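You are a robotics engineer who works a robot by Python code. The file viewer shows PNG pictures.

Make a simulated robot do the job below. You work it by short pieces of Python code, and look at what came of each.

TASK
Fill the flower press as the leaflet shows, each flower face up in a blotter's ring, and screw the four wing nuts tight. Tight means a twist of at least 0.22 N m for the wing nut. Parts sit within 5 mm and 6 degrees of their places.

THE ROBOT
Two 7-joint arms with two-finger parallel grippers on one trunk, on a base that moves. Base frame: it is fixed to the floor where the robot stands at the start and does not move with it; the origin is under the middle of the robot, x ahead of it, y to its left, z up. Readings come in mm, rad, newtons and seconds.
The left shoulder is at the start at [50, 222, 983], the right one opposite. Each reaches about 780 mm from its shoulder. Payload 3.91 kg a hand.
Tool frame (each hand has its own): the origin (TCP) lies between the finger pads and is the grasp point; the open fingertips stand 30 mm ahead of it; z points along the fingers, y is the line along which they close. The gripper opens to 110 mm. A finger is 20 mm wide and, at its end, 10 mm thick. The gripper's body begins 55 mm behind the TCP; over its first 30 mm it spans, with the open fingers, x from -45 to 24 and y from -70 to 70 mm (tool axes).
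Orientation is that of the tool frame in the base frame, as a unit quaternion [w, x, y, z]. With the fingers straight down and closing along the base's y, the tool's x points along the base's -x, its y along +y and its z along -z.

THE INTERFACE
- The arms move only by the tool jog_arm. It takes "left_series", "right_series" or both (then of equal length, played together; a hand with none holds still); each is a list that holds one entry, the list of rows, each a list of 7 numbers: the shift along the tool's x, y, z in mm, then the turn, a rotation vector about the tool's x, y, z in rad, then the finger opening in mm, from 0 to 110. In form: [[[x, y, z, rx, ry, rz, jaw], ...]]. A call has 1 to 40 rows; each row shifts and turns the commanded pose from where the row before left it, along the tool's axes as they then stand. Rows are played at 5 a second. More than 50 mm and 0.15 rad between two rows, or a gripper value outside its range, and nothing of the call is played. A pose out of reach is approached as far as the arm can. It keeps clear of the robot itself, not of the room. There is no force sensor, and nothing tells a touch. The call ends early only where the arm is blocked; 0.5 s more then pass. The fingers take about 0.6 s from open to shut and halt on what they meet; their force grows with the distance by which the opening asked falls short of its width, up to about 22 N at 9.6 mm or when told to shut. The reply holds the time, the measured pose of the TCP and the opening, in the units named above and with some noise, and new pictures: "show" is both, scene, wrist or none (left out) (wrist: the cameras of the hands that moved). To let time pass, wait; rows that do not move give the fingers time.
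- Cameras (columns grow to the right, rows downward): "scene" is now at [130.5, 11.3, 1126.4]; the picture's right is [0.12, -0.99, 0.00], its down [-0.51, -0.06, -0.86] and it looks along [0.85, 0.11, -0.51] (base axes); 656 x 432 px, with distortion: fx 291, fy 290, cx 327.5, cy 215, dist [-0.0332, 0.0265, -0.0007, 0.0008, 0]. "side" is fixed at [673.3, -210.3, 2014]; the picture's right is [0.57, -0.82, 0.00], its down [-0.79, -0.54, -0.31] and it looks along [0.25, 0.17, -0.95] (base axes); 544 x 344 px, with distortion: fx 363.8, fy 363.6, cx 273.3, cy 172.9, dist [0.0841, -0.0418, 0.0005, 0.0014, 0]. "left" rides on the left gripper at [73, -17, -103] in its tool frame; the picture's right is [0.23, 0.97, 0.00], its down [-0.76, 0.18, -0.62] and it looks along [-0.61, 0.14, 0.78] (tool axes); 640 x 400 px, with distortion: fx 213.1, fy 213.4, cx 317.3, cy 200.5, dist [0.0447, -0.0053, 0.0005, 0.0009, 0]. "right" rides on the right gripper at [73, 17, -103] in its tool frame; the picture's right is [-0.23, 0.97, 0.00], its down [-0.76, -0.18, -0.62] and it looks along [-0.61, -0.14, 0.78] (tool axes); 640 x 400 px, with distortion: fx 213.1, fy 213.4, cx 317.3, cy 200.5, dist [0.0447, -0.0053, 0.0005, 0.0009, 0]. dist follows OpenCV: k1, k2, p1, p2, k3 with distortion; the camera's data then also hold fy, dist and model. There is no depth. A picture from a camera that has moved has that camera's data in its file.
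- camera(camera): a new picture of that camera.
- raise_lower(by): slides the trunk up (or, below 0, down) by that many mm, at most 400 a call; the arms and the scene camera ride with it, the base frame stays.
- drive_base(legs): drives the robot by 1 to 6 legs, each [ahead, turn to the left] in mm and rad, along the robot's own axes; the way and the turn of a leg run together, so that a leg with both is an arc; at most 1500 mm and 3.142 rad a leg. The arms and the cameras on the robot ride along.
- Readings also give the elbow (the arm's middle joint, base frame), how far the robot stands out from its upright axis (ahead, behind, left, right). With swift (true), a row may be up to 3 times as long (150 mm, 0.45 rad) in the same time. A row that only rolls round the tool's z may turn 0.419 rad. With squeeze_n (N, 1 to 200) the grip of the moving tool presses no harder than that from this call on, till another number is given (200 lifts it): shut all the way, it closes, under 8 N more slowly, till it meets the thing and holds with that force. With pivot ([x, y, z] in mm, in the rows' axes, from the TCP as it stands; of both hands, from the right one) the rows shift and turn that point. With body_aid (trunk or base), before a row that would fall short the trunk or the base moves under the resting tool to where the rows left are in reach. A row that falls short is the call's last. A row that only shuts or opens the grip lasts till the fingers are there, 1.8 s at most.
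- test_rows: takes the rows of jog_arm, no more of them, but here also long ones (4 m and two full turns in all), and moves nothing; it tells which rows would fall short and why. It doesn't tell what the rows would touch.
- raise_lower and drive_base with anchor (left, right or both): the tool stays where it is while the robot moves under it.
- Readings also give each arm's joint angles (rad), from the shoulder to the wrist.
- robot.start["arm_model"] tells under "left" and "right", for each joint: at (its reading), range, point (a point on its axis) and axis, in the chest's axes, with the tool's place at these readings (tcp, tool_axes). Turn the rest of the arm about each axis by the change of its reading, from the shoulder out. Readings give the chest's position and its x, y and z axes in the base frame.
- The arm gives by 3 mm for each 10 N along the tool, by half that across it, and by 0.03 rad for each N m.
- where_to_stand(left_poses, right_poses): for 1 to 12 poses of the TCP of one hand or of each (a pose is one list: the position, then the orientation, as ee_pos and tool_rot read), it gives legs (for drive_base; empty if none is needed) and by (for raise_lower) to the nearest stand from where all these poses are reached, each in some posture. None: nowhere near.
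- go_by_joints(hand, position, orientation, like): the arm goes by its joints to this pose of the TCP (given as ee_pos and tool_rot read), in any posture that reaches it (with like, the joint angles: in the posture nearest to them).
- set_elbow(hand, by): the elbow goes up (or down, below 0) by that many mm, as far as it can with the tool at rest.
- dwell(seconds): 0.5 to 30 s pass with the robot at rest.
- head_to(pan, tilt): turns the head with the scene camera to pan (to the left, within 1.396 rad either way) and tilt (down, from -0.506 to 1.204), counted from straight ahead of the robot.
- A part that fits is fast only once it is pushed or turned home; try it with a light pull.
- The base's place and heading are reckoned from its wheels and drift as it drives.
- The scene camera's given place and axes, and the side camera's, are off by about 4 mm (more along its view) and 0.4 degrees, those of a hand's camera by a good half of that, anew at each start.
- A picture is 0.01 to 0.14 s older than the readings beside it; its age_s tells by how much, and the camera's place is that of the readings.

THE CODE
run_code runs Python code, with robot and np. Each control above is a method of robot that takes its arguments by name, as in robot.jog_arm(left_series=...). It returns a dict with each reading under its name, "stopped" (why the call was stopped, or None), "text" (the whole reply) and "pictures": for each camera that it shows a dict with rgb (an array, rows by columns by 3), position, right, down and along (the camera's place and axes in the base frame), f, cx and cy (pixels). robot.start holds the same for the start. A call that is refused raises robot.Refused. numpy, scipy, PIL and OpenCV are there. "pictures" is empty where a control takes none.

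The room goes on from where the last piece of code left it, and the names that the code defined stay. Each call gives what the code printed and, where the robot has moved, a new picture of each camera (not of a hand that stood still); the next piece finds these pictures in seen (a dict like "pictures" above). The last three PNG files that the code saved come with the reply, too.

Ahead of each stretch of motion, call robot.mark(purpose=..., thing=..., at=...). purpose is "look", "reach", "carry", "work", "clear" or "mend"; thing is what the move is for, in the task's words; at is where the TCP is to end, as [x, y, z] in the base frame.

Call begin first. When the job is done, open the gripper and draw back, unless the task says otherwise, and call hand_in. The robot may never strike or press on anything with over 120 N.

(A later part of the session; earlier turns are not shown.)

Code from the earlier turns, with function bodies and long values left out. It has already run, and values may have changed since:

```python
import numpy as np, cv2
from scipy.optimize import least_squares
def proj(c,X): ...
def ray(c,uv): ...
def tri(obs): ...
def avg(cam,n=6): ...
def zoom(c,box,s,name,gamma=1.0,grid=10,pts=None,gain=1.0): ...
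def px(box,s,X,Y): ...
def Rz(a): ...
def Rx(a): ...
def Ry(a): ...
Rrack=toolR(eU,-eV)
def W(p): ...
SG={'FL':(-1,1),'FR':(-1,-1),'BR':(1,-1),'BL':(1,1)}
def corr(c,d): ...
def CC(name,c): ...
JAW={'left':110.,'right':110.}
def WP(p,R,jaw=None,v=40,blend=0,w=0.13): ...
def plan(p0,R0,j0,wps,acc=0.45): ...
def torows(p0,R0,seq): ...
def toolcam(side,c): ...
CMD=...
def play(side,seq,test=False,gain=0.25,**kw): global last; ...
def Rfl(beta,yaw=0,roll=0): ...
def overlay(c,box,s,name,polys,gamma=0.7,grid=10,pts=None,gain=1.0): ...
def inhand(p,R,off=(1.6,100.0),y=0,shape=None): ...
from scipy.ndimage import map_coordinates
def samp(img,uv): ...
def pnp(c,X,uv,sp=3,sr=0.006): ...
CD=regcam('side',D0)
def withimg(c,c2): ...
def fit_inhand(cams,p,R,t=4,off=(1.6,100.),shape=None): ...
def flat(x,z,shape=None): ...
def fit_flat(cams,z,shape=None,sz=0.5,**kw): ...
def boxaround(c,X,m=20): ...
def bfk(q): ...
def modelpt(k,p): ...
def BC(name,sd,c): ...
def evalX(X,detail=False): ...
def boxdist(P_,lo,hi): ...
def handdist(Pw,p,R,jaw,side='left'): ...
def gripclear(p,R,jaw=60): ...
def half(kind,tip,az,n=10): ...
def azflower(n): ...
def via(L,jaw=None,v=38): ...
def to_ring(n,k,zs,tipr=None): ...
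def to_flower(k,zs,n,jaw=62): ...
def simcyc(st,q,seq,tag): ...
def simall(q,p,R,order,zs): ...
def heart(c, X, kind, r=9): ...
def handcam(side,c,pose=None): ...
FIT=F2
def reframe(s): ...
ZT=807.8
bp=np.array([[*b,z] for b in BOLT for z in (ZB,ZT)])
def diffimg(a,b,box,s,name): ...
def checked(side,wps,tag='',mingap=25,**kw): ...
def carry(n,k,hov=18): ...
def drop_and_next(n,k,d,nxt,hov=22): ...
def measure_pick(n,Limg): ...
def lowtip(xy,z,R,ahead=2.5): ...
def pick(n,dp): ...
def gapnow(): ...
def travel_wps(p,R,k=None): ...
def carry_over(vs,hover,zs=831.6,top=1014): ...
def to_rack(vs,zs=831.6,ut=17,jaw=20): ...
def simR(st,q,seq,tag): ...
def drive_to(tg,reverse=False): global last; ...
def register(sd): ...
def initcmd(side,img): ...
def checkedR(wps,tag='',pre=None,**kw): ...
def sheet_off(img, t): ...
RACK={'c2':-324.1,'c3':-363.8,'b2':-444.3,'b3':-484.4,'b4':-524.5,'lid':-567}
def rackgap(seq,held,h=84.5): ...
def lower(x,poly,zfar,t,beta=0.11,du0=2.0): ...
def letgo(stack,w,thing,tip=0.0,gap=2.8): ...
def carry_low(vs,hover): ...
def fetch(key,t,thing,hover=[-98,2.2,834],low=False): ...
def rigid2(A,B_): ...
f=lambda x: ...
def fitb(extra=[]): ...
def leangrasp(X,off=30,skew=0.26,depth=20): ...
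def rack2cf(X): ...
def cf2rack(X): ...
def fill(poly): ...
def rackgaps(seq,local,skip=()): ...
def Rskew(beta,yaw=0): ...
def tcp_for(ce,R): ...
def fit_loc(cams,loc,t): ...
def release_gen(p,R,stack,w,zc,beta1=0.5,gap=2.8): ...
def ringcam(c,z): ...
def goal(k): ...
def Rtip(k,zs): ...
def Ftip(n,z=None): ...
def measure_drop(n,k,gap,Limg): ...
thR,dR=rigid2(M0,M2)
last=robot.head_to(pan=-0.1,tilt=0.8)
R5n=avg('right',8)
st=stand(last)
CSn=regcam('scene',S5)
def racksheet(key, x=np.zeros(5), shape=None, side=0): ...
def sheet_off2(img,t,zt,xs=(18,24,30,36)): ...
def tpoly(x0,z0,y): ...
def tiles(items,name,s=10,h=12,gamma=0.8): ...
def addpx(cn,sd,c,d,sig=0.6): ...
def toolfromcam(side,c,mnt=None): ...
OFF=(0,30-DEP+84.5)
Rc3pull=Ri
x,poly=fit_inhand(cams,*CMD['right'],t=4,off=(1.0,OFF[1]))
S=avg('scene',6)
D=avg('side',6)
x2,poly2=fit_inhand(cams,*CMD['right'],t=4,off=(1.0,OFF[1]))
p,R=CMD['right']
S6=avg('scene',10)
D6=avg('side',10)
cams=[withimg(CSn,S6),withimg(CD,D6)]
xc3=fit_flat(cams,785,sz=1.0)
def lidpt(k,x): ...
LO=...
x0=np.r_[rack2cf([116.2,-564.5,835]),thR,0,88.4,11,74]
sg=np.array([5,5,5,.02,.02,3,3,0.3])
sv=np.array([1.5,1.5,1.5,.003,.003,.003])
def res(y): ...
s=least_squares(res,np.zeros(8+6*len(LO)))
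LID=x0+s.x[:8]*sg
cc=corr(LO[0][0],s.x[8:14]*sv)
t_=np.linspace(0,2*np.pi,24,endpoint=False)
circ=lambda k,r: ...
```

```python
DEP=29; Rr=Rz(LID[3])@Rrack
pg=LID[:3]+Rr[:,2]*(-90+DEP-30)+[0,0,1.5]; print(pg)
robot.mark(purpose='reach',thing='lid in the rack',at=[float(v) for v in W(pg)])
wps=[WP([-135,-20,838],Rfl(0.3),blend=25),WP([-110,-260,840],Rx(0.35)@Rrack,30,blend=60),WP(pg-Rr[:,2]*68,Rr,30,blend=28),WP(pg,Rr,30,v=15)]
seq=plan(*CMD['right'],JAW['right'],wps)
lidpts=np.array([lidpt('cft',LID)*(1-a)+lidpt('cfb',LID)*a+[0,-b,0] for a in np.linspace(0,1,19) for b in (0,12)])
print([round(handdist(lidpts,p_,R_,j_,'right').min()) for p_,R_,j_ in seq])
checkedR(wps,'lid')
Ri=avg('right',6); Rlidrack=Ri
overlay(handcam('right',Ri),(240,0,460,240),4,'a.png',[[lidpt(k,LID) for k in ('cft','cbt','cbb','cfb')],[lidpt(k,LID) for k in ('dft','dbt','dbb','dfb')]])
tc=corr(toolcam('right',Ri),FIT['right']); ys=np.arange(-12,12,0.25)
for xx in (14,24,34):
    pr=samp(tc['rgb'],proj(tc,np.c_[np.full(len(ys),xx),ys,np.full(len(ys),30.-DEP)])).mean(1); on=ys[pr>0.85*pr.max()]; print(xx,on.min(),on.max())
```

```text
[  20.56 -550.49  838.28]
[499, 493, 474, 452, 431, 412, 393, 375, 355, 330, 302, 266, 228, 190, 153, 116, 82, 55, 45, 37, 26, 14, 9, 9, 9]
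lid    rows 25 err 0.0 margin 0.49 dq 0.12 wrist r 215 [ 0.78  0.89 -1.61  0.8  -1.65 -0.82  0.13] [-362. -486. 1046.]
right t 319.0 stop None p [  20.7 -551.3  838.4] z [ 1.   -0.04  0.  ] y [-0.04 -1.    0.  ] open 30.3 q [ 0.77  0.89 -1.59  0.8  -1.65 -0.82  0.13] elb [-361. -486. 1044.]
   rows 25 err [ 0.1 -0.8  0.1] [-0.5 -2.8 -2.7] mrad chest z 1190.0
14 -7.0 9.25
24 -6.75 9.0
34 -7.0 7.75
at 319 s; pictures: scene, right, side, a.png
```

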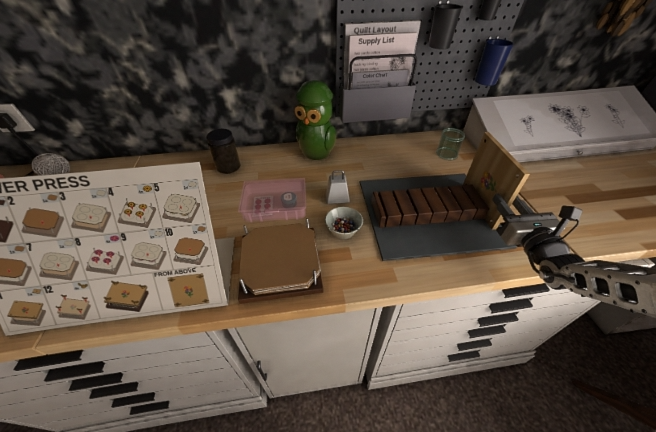

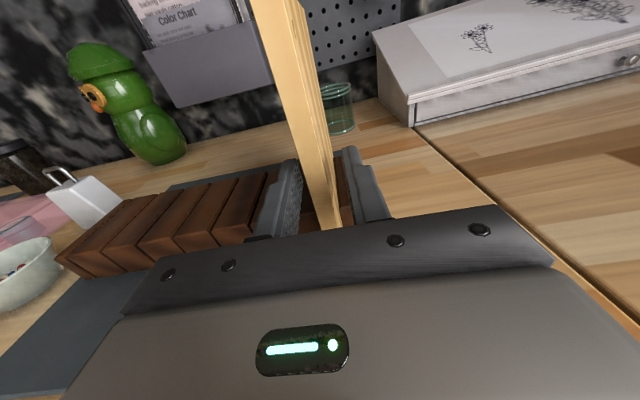

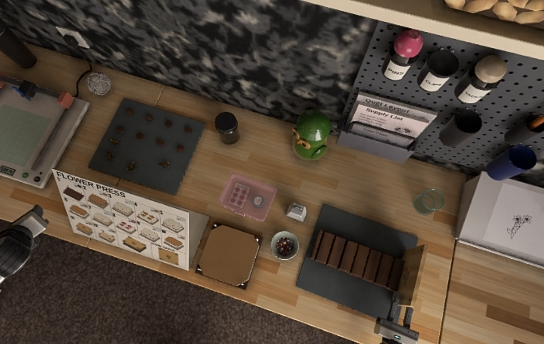

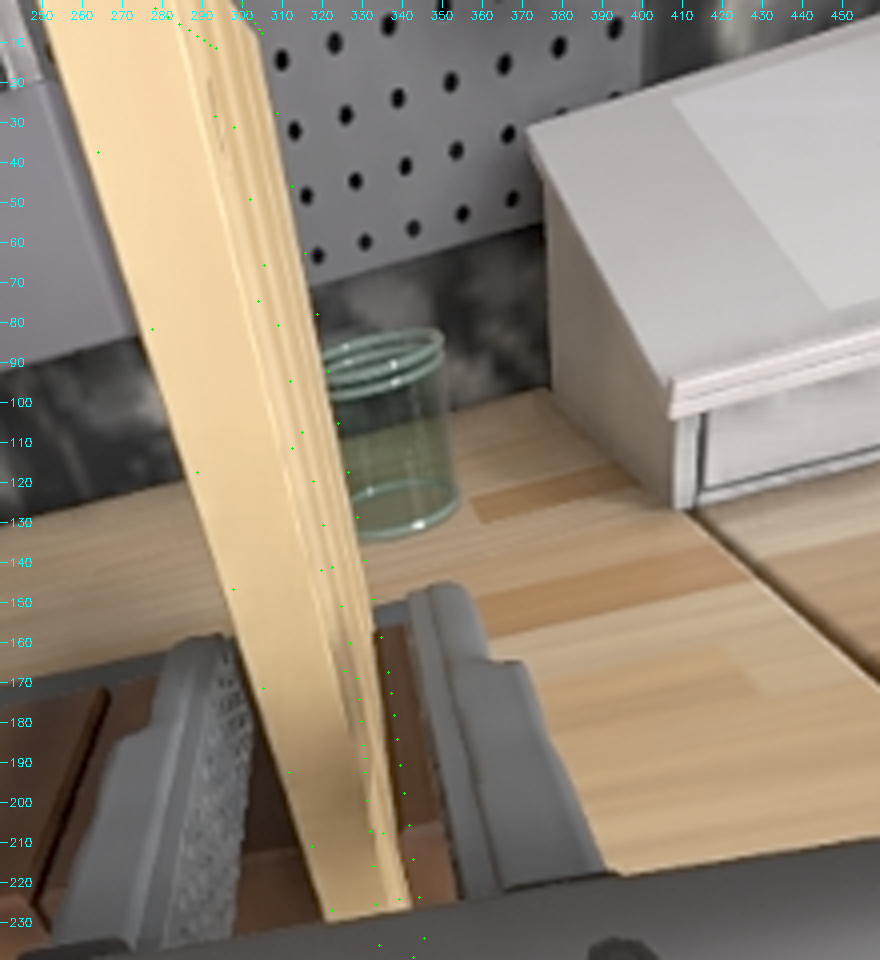

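```python
p,R=CMD['right']
play('right',[(p-R[:,1]*0.7,R,0.0)]*3,squeeze_n=200); RACK.pop('lid')
p,R=CMD['right']
robot.mark(purpose='carry',thing='lid onto the bolts',at=[float(v) for v in W(np.array([-91,2,806.]))])
checkedR([WP(p-Rr[:,2]*64+[0,0,62],Rr,v=20)],'pull')
Ri=avg('right',3); S=avg('scene',3); p,R=CMD['right']; Rlidpull=Ri
SQ=np.array([[-1,-1],[-1,1],[1,1],[1,-1]])*90.
OFF=(0,30-DEP+90)
overlay(withimg(CSn,S),(440,90,600,260),5,'a.png',[inhand(p,R,OFF,-6,SQ)])
```

```text
right t 319.9 stop None p [  21.4 -551.4  839. ] z [ 1.   -0.04 -0.  ] y [-0.04 -1.    0.  ] open 12.0 q [ 0.77  0.89 -1.59  0.8  -1.65 -0.82  0.13] elb [-361. -486. 1044.]
   rows 3 err [ 0.8 -1.4  0.7] [0.1 0.7 0.8] mrad chest z 1190.0
pull   rows 6 err 0.0 margin 0.85 dq 0.13 wrist r 585 [ 0.73  1.26 -1.53  1.37 -1.49 -0.81 -0.14] [-433. -541. 1109.]
right t 321.5 stop None p [ -42.4 -547.9  899.4] z [ 1.   -0.04 -0.01] y [-0.04 -1.   -0.  ] open 12.0 q [ 0.72  1.26 -1.52  1.38 -1.48 -0.8  -0.15] elb [-432. -544. 1109.]
   rows 6 err [ 0.7 -0.3 -1.1] [1.4 8.4 0.1] mrad chest z 1190.0
at 322 s; pictures: scene, right, side, a.png
```

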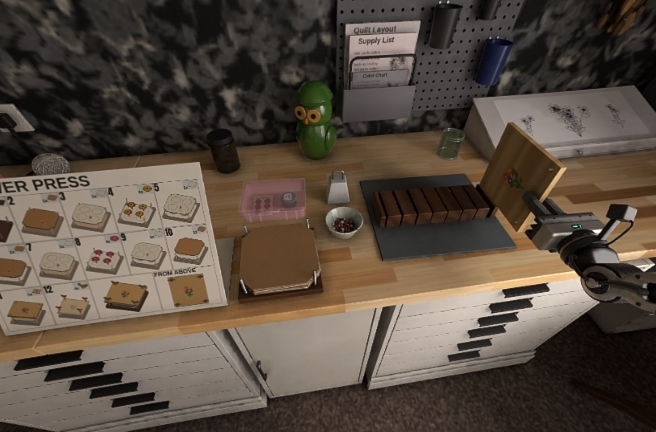

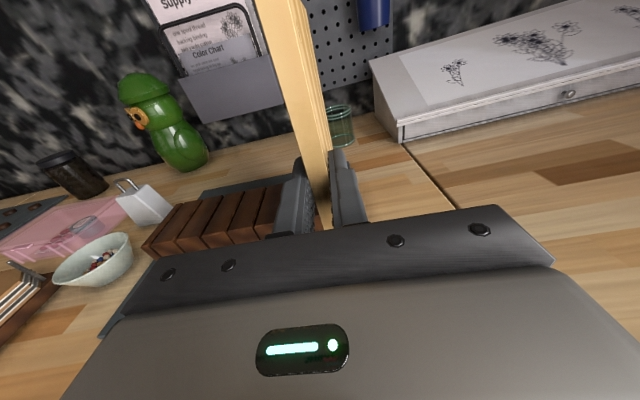

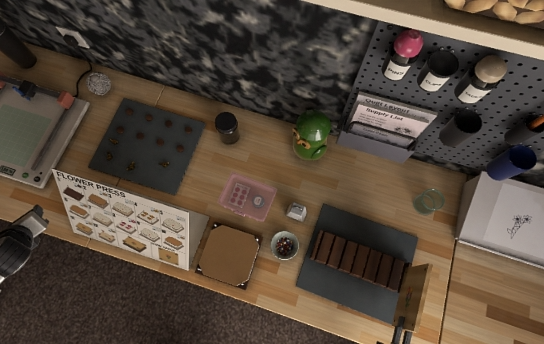

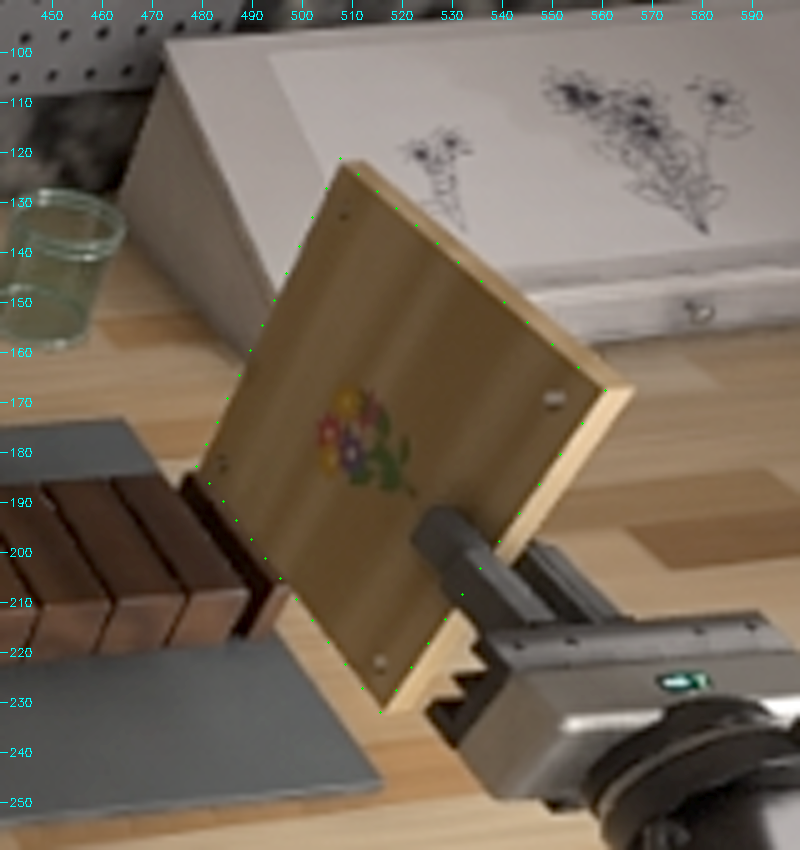

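```python
hover=[-91,2.5,829]
wps=[WP([-58,-490,908],Rx(0.45)@Rr,blend=25),WP([-80,-270,895],Rx(1.45)@Rrack,blend=60),WP([-91,2.5,872],Rfl(-0.008),blend=25),WP(hover,Rfl(-0.008),v=18)]
checkedR(wps,'carry',gain=0.0)
S7=avg('scene',10);D7=avg('side',10); R7=avg('right',10); cams=[withimg(CSn,S7),withimg(CD,D7)]
p,R=CMD['right']; poly=inhand(p,R,(2.3,91),-6,SQ)-[0,0,2.3]
HO=np.array([[-1,-1],[-1,1],[1,1],[1,-1]])*74.
holes=inhand(p,R,(2.3,91),-6,HO)-[0,0,2.3]
bxs=boxaround(CSn,np.r_[bp,poly],8); bxd=boxaround(CD,np.r_[bp,poly],6); print(bxs,bxd)
overlay(cams[0],bxs,9,'a.png',[poly],pts=holes); overlay(cams[1],bxd,12,'b.png',[poly],pts=holes); zoom(R7,(250,0,430,240),4.5,'c.png',0.7)
```

```text
carry  rows 22 err 0.0 margin 0.44 dq 0.13 wrist r 251 [ 0.47  0.04 -1.53  1.27 -1.16 -1.33  0.29] [-357. -258.  925.]
right t 326.3 stop None p [-91.7   2.3 828.7] z [1.   0.01 0.01] y [ 0.01 -0.   -1.  ] open 12.0 q [ 0.47  0.04 -1.53  1.27 -1.15 -1.34  0.29] elb [-357. -260.  924.]
   rows 22 err [-0.7 -0.2 -0.3] [-2.8  2.3  4.8] mrad chest z 1190.1
(220, 197, 330, 300) (183, 210, 268, 296)
at 326 s; pictures: scene, right, side, a.png, b.png, c.png
```

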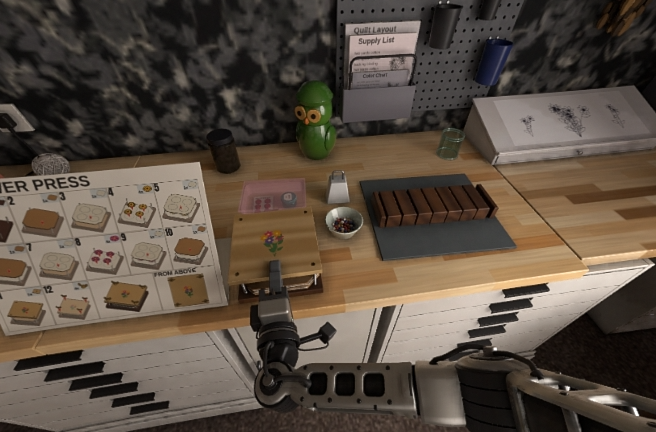

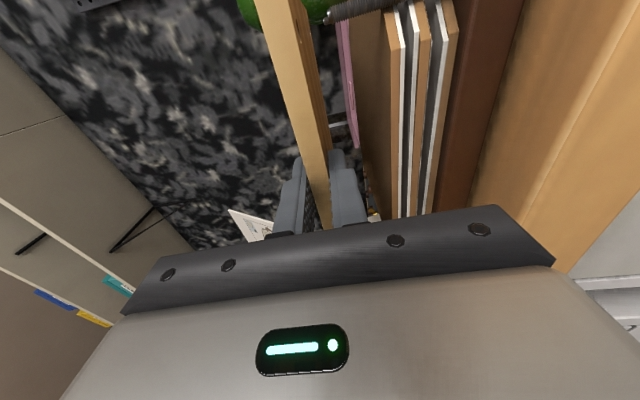

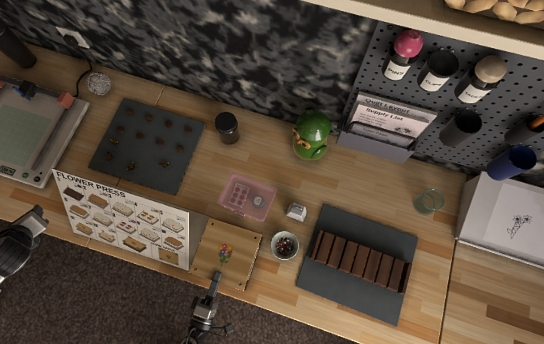

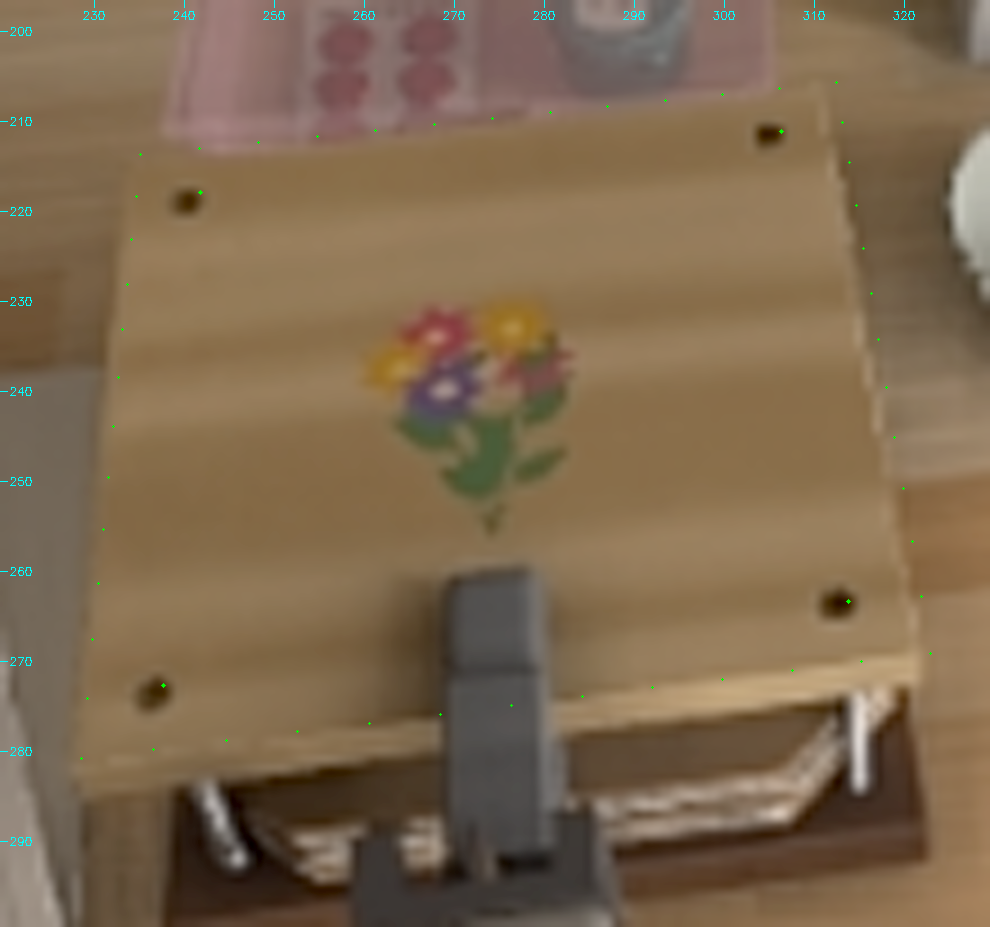

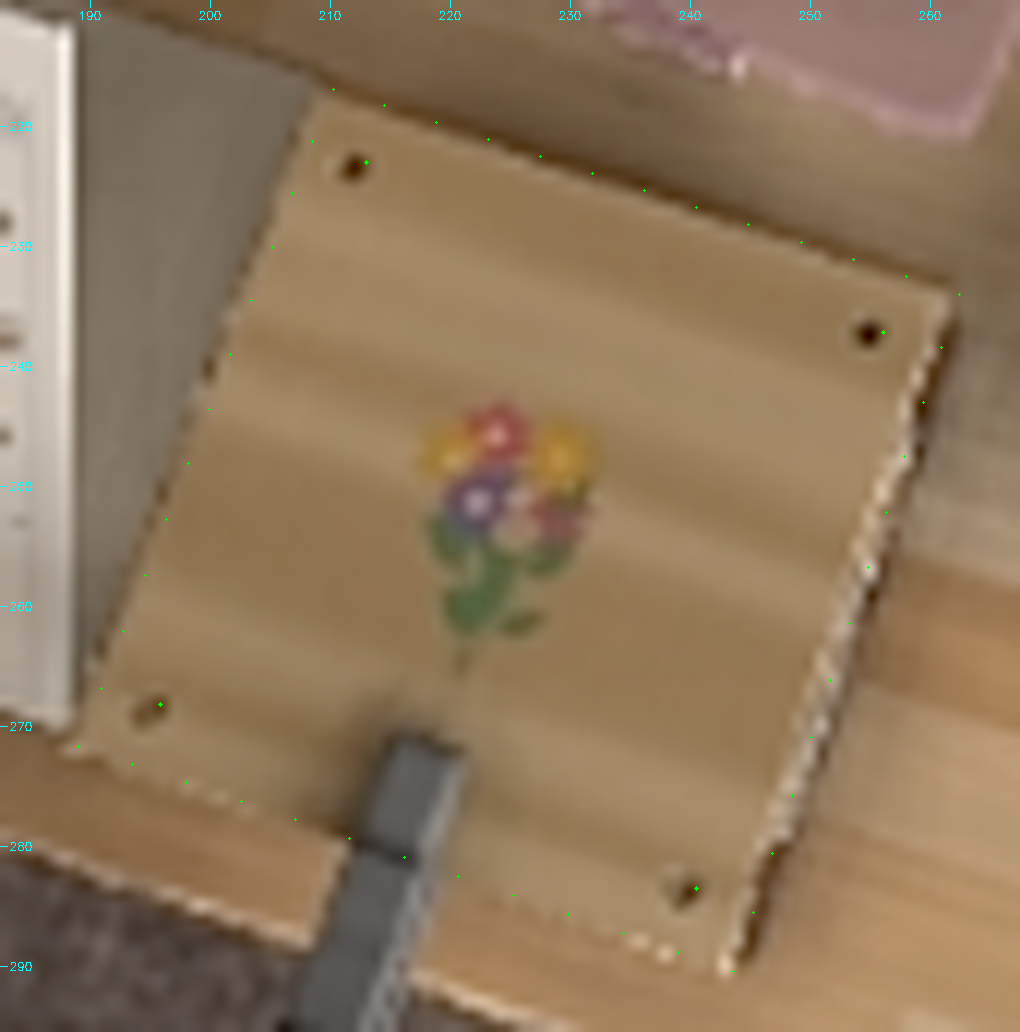

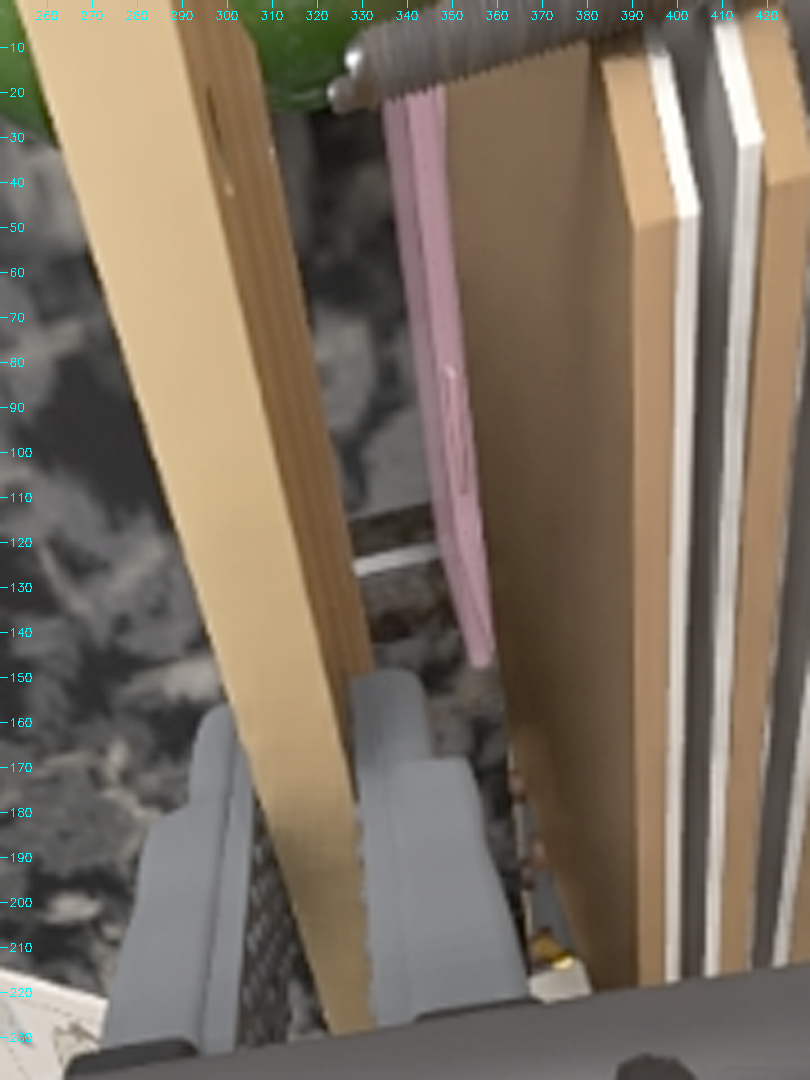

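```python
def darkspot(c,uv,r=3.2):
    uv=np.array(uv,float); g=c['rgb'].astype(float).sum(2)
    for it in range(3):
        xs=np.arange(-r,r+.01,0.2); X,Y=np.meshgrid(xs,xs); m=X**2+Y**2<=r*r
        I=map_coordinates(g,[uv[1]+Y,uv[0]+X],order=3); bg=np.median(I[m&(X**2+Y**2>(r-0.8)**2)]); w=np.clip(bg-I-0.25*(bg-I[m].min()),0,None)*m
        uv=uv+[(w*X).sum()/w.sum(),(w*Y).sum()/w.sum()]
    return uv
hs={k:darkspot(S7,px(bxs,9,*v)) for k,v in dict(BL=(187,202),BR=(769,135),FL=(154,693),FR=(838,604)).items()}
hd={k:darkspot(D7,px(bxd,12,*v),2.6) for k,v in dict(BL=(354,166),BR=(869,334),FL=(150,710),FR=(685,892)).items()}
for k in hs: print(k,tri([(cams[0],hs[k]),(cams[1],hd[k])]))
T=[]
for k in ['FL','FR','BR','BL']:
    for c_,nm in ((withimg(CD,D6),'side'),(withimg(CSn,S6),'scene')):
        T.append((c_,proj(c_,[[74*SG[k][0],74*SG[k][1],ZT]])[0],nm+' '+k))
tiles(T,'a.png',s=18,h=7)
tiles([(R7,px((250,0),4.5,217,138),'hFR'),(R7,px((250,0),4.5,272,152),'hBR'),(R7,px((250,0),4.5,345,62),'tFR'),(R7,px((250,0),4.5,328,96),'tBR')],'b.png',s=8,h=17,gamma=0.6)
```

```text
BL (array([ 71.66,  77.1 , 833.45]), [array([ 0.1, -0. ]), array([-0.1, -0. ])])
BR (array([ 72.18, -70.36, 834.82]), [array([-0., -0.]), array([0., 0.])])
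FL (array([-76.06,  75.7 , 832.87]), [array([ 0.1, -0. ]), array([-0., -0.])])
FR (array([-75.53, -72.  , 834.26]), [array([0.3, 0. ]), array([-0.2, -0.1])])
at 326 s; pictures: a.png, b.png
```

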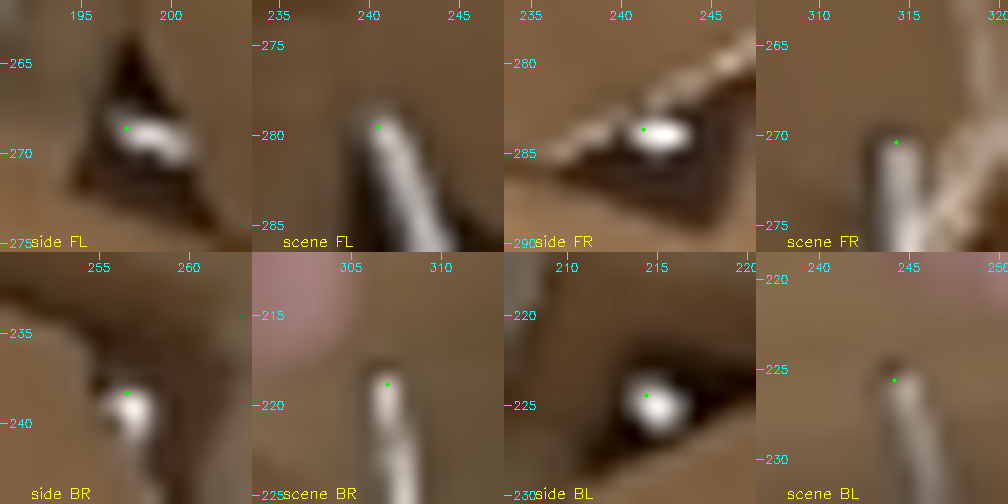

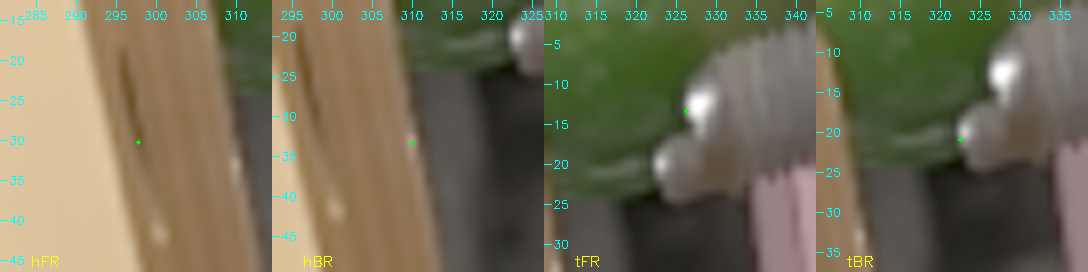

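```python
c0=CC('right',R7); X=np.array([[-74,-74,ZT],[74,-74,ZT]]); uv=np.array([[326.2,14.3],[322.5,21.0]])
c1=pnp(c0,X,uv,sp=3,sr=0.004); print((c1['position']-c0['position']).round(1),(proj(c1,X)-uv).round(2))
def onu(c,uv,u):
    d=ray(c,np.array([uv],float))[0]; return c['position']+d*(u-c['position'][0])/d[0]
print(onu(c1,(296,19.5),-75.7),onu(c1,(300.5,43),-75.7),onu(c1,(310,35),72))
overlay(c1,(280,0,400,60),9,'a.png',[[[-75.7+4.4*np.cos(a),-72+4.4*np.sin(a),822.3] for a in np.linspace(0,6.28,20)],[[72+4.4*np.cos(a),-70.4+4.4*np.sin(a),822.8] for a in np.linspace(0,6.28,20)]],pts=np.array([[-74,-74+s_*3,z] for s_ in (-1,1) for z in (806,800,795,790,785)]),gamma=0.6)
```

```text
[-0.2 -2.3 -3.4] [[ 0.06 -0.02]
 [-0.07 -0.01]]
[-75.7  -75.21 820.49] [-75.7  -67.42 820.73] [ 72.   -66.81 821.68]
at 326 s; pictures: a.png
```

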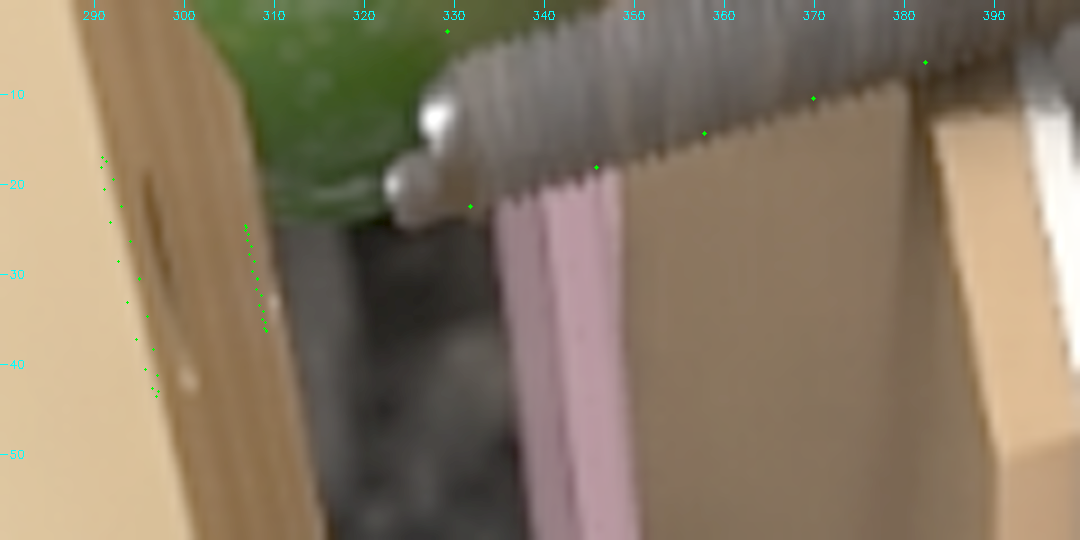

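```python
def lidholes(tag=''):
    S=avg('scene',10);D=avg('side',10); cs_,cd_=withimg(CSn,S),withimg(CD,D); p,R=CMD['right']; out={}
    for k,g in SG.items():
        X=p+R@[LOFF[0]-74*g[1],LOFF[1],LOFF[2]+74*g[0]]
        a=darkspot(S,proj(cs_,X)[0]); b=darkspot(D,proj(cd_,X)[0],2.6); out[k]=tri([(cs_,a),(cd_,b)])[0]
        print(k,(out[k]-[74*g[0],74*g[1],0]).round(1),end='  ')
    A=np.array([[74*g[0],74*g[1]] for g in SG.values()]); th,dd=rigid2(A,np.array(list(out.values()))); print('| centre',dd.round(2),'yaw',round(th,4))
    return S,D,th,dd
p,R=CMD['right']; LOFF=R.T@(np.array([-1.9,2.6,833.8])-p); print(LOFF)
Rl_=Rfl(-0.008,yaw=-0.007,roll=0.005)
checkedR([WP([-89.2,0.35,819],Rl_,v=5)],'down',gain=0.0)
S8,D8,th,dd=lidholes(); R8=avg('right',10); zoom(R8,(280,0,400,70),9,'a.png',0.6)
```

```text
[-0.1  -4.09 89.14]
down   rows 3 err 0.0 margin 0.43 dq 0.02 wrist r 253 [ 0.47  0.02 -1.54  1.22 -1.17 -1.33  0.34] [-357. -255.  925.]
right t 327.9 stop None p [-89.6  -0.  818.2] z [ 1.   -0.01  0.01] y [ 0.01  0.   -1.  ] open 12.0 q [ 0.46  0.03 -1.53  1.22 -1.17 -1.34  0.34] elb [-361. -253.  923.]
   rows 3 err [-0.4 -0.4 -0.8] [-2.4 -2.4 -0.3] mrad chest z 1190.1
FL [  1.6  -1.7 821.4]  FR [  2.4  -1.  819.5]  BR [  0.4  -1.2 823.4]  BL [ -0.2  -2.8 825. ]  | centre [ 1.06 -1.66] yaw 0.0002
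at 328 s; pictures: scene, right, side, a.png
```

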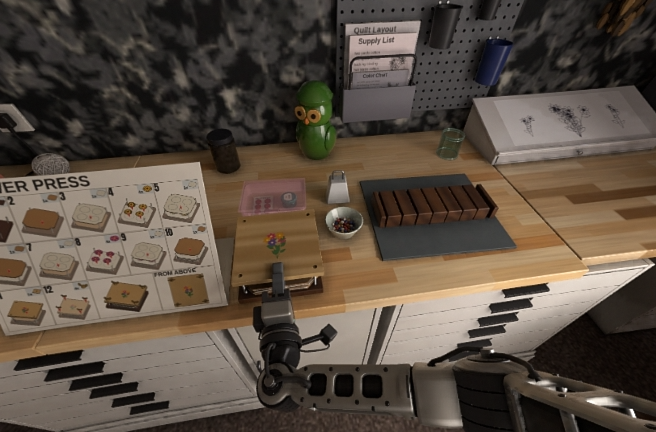

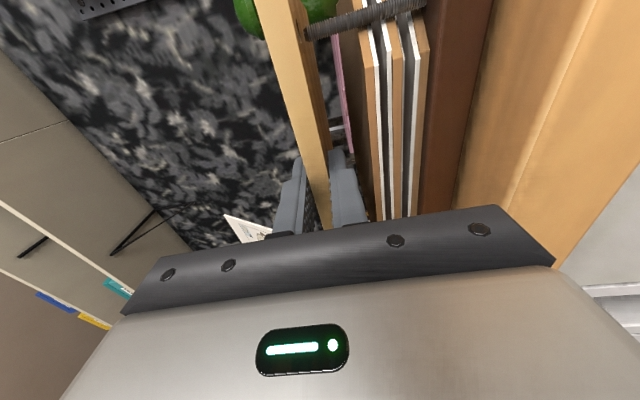

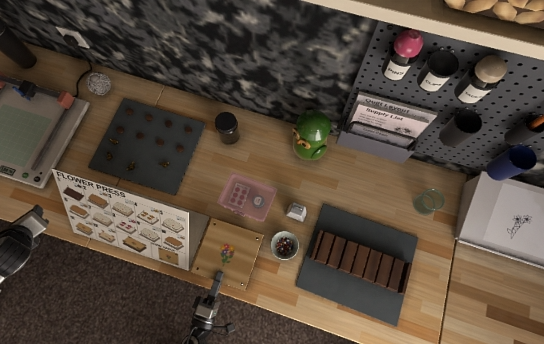

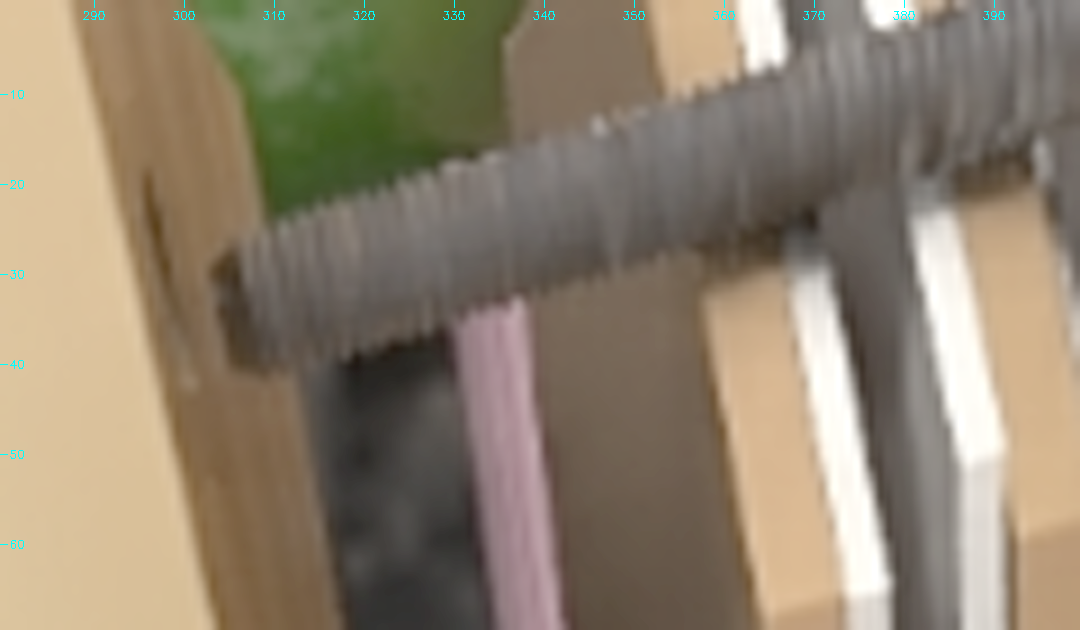

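```python
def lidtrack(S,D,x0):
    # rigid pose of the lid's top face against the reference pictures S7/D7; x: u,v,yaw,z,roll,pitch
    g=np.arange(-66,66.1,1.5); A,B=np.meshgrid(g,g); m=~((A<-45)&(np.abs(B)<28)); L=np.c_[A[m],B[m],0*A[m]]
    Pf=lambda x: L@(Rz(x[2])@Rx(x[4])@Ry(x[5])).T+[x[0],x[1],x[3]]
    def sm(c,P_):
        im=cv2.GaussianBlur(c['rgb'].astype(np.float32),(0,0),0.7); uv=proj(c,P_); I=np.stack([map_coordinates(im[...,k],[uv[:,1],uv[:,0]],order=3) for k in range(3)],1); return I/I.mean(0)
    ref=[sm(withimg(CSn,S7),Pf(LREF)),sm(withimg(CD,D7),Pf(LREF))]; cs_=[withimg(CSn,S),withimg(CD,D)]; sg=np.array([3,3,.01,3,.006,.006])
    s=least_squares(lambda y:np.r_[np.concatenate([(sm(c,Pf(x0+y*sg))-r).ravel()/0.06 for c,r in zip(cs_,ref)]),y],np.zeros(6),loss='soft_l1',diff_step=1e-2,x_scale=1.0)
    x=x0+s.x*sg; print('lid u,v',x[:2].round(2),'yaw',x[2].round(4),'top z',x[3].round(1),'roll,pitch',x[4:].round(4),'rms',np.sqrt(np.mean(s.fun**2)).round(3)); return x
LREF=np.array([-1.9,2.8,0.007,833.5,-0.007,-0.005])
xl=lidtrack(S8,D8,np.array([0.2,-1,0,823,-0.002,-0.005]))
print(CSn['position'],CC('scene',S7)['position'],CC('scene',S8)['position'])
overlay(withimg(CD,D8),bxd,12,'b.png',[],pts=np.array([[74*a,74*b,ZT] for a,b in SG.values()]))
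```

```text
lid u,v [ 0.43 -1.72] yaw -0.0025 top z 822.8 roll,pitch [-0.   -0.01] rms 0.193
[-409.79  -51.54 1308.69] [-409.27  -51.99 1308.6 ] [-409.3   -52.09 1308.6 ]
at 328 s; pictures: b.png
```

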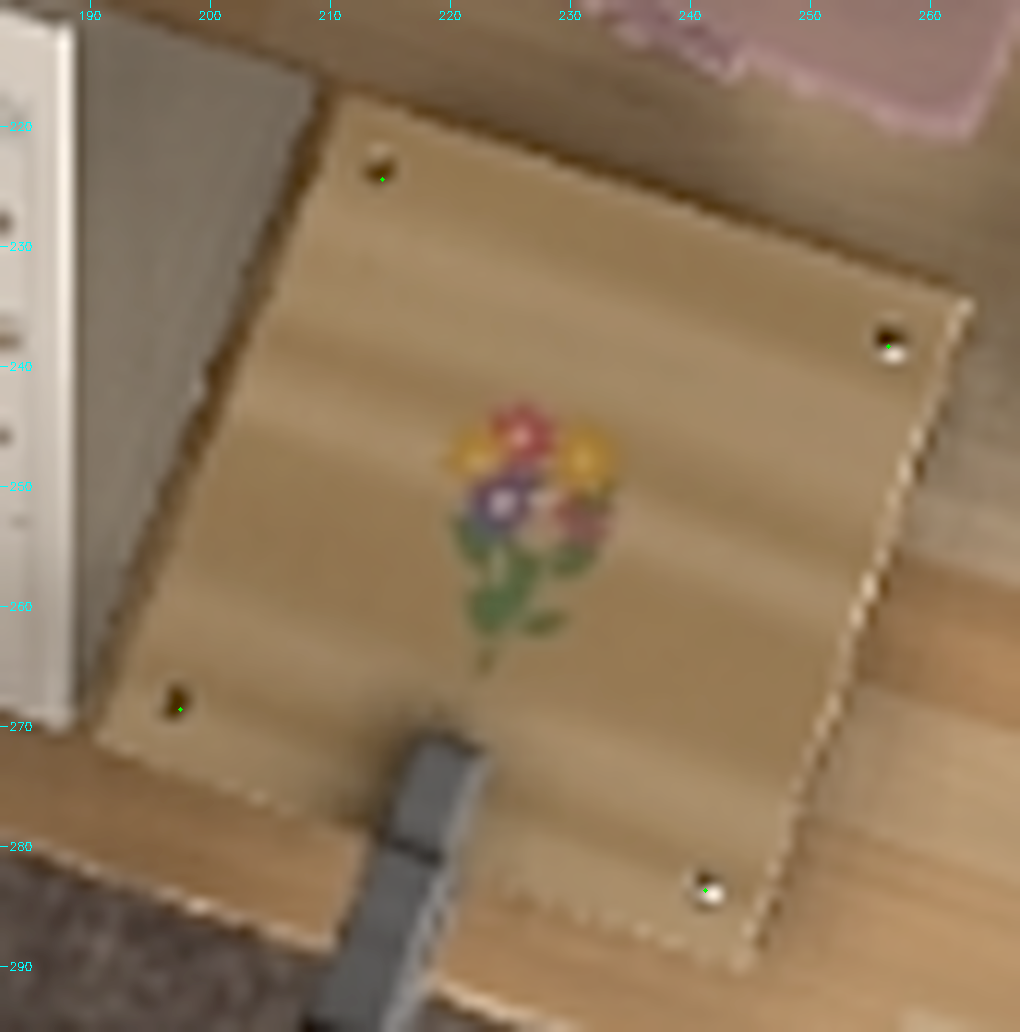

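```python
Rl_=Rfl(-0.005,yaw=-0.005,roll=0.005)
seq=[(np.array([-89.6,1.9,818.8]),Rl_,0.),(np.array([-89.6,1.9,817.5]),Rl_,0.),(np.array([-89.6,1.8,815]),Rl_,0.),(np.array([-89.6,1.8,812.5]),Rl_,0.),(np.array([-89.6,1.8,810.5]),Rl_,0.)]
play('right',seq,gain=0.0)
S9=avg('scene',8);D9=avg('side',8); R9=avg('right',8)
xl=lidtrack(S9,D9,np.array([0.,0,0,814.5,-0.0,-0.005]))
zoom(R9,(250,0,430,240),4.5,'a.png',0.6); overlay(withimg(CD,D9),bxd,10,'b.png',[]); overlay(withimg(CSn,S9),bxs,8,'c.png',[])
```

```text
right t 329.4 stop None p [-90.    2.2 809.4] z [ 1.   -0.01  0.01] y [ 0.01  0.   -1.  ] open 12.0 q [ 0.46  0.01 -1.54  1.17 -1.18 -1.33  0.37] elb [-358. -251.  925.]
   rows 5 err [-0.4  0.4 -1.1] [-3.6 -6.3 -1.2] mrad chest z 1190.1
lid u,v [-0.73 -0.36] yaw -0.0024 top z 814.8 roll,pitch [-0.   -0.01] rms 0.181
at 329 s; pictures: scene, right, side, a.png, b.png, c.png
```

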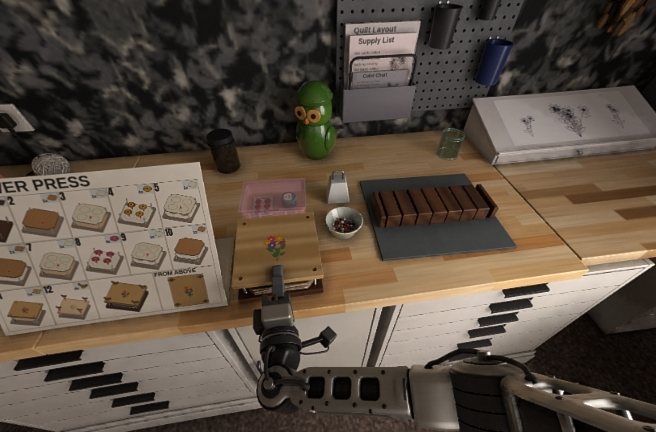

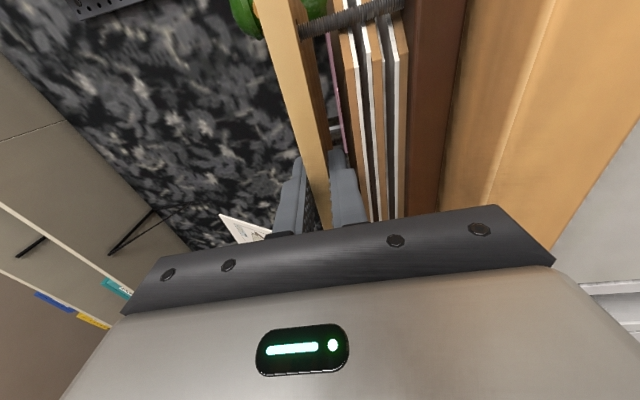

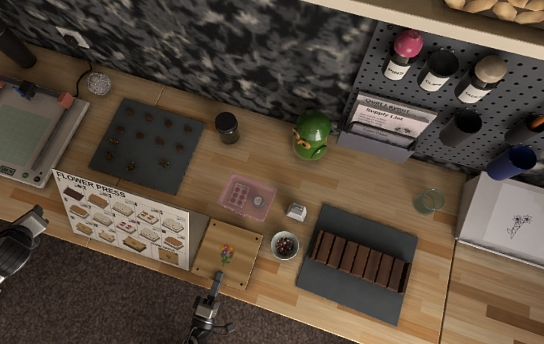

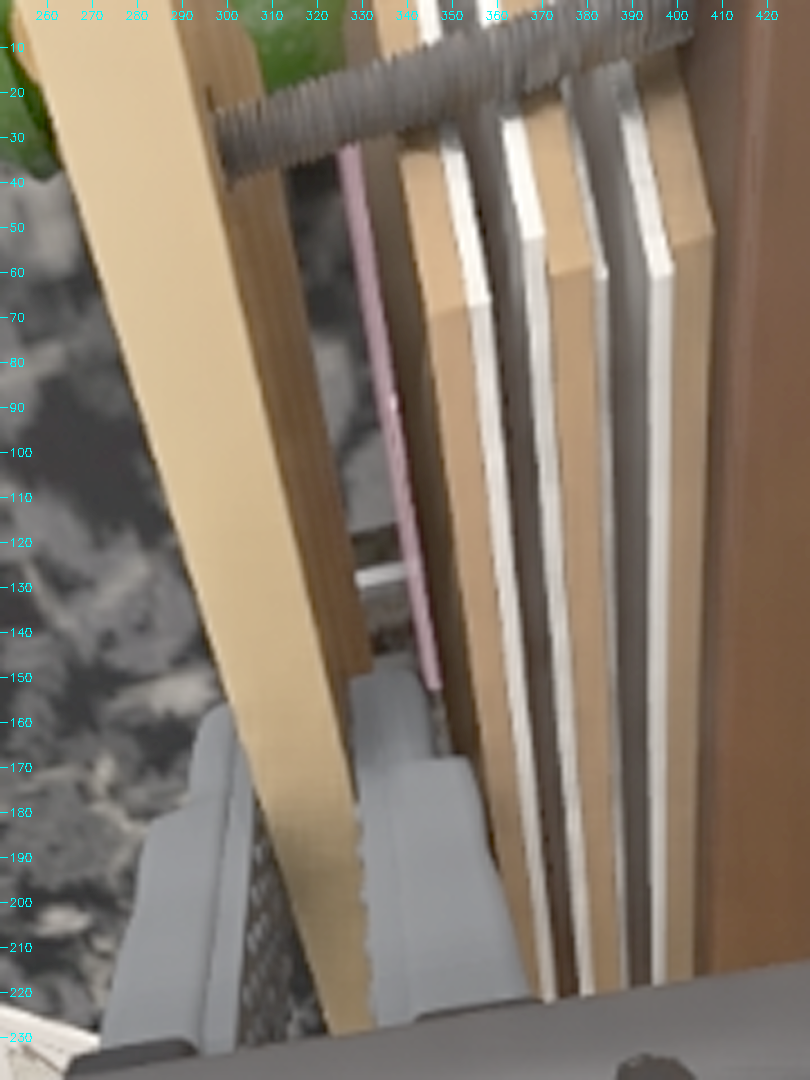

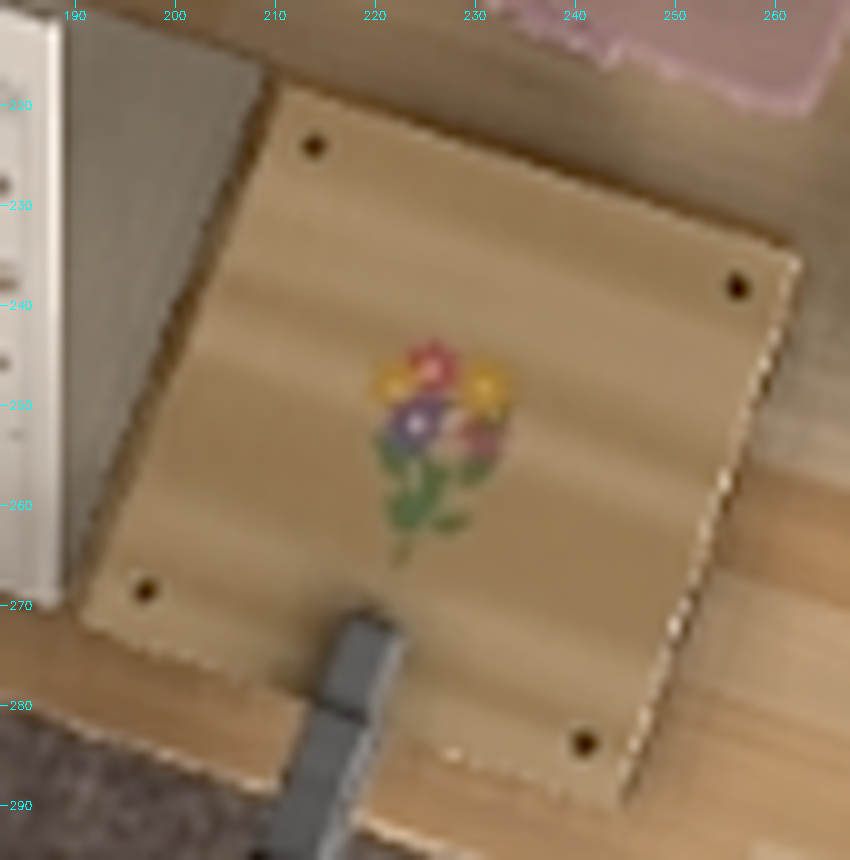

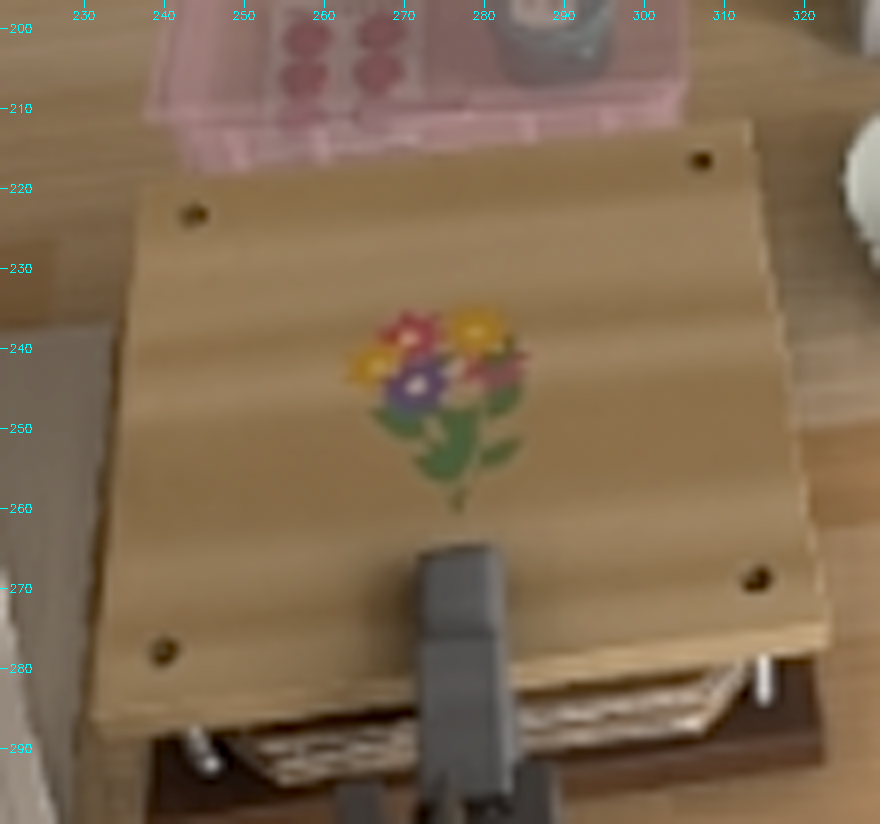

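```python
def Kpose(uc,zc,b,w,jaw=None):
    R=Rfl(b,yaw=-0.005,roll=0.005); K=np.array([uc+0.9,1.8,zc+2.3]); return (K-R@[0,w/2,30],R,float(w if jaw is None else jaw))
print(Kpose(-60.5,802.2,-0.005,12)[0],CMD['right'][0])
robot.mark(purpose='carry',thing='lid onto the bolts',at=[float(v) for v in W(Kpose(-60.7,800.7,0.07,12)[0])])
s1=[Kpose(-60.6,801.6,0.02,12,0),Kpose(-60.6,801.1,0.047,12,0),Kpose(-60.7,800.7,0.07,12,0)]
p1,R1,_=s1[-1]
s2=[(p1,R1,19.)]*3+[Kpose(*a) for a in [(-64,797.3,0.15,23),(-70,796.9,0.27,23),(-76,796.3,0.39,23),(-80,795.5,0.5,23),(-84,791,0.5,23),(-87.5,785,0.5,23),(-93,782.5,0.5,23),(-103,786,0.5,23),(-112,792,0.5,23)]]
simR(st,last['right_joint angles'],s1+s2,'rel'); print(robot.test_rows(right_series=[torows(*CMD['right'],s1+s2)])['text'][:200])
play('right',s1,gain=0.0)
R10=avg('right',4); zoom(R10,(250,0,430,240),4,'a.png',0.6)
robot.mark(purpose='clear',thing='lid',at=[float(v) for v in W(s2[-1][0])])
play('right',s2,gain=0.15)
S11=avg('scene',8);D11=avg('side',8); R11=avg('right',8)
xl=lidtrack(S11,D11,np.array([0.,0,0,797,-0.0,0.0]))
zoom(R11,(220,0,430,240),4,'b.png',0.6); overlay(withimg(CSn,S11),bxs,8,'c.png',[],pts=bp[1::2])
```

```text
[-89.63   1.92 810.35] [-89.6   1.8 810.5]
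rel    rows 15 err 0.0 margin 0.42 dq 0.14 wrist r 235 [ 0.39  0.09 -1.37  1.63 -0.65 -1.38 -0.15] [-377. -275.  916.]
every row is in reach
right t 330.3 stop None p [-88.2   0.9 810.9] z [ 1.   -0.01 -0.07] y [-0.07  0.   -1.  ] open 12.0 q [ 0.45  0.03 -1.51  1.24 -1.1  -1.3   0.28] elb [-360. -257.  924.]
   rows 3 err [ 1.1 -1.  -0.2] [-2.  -3.8 -1.8] mrad chest z 1190.1
right t 333.4 stop None p [-131.8   -0.3  819.3] z [ 0.88 -0.   -0.48] y [-0.48  0.01 -0.88] open 23.2 q [ 0.4   0.1  -1.38  1.64 -0.64 -1.39 -0.14] elb [-373. -277.  920.]
   rows 12 err [ 0.1 -2.1  0.5] [ 1.7 -1.1  3.1] mrad chest z 1189.8
lid u,v [-0.63  0.28] yaw -0.0009 top z 797.2 roll,pitch [-0.    0.01] rms 0.326
at 333 s; pictures: scene, right, side, a.png, b.png, c.png
```

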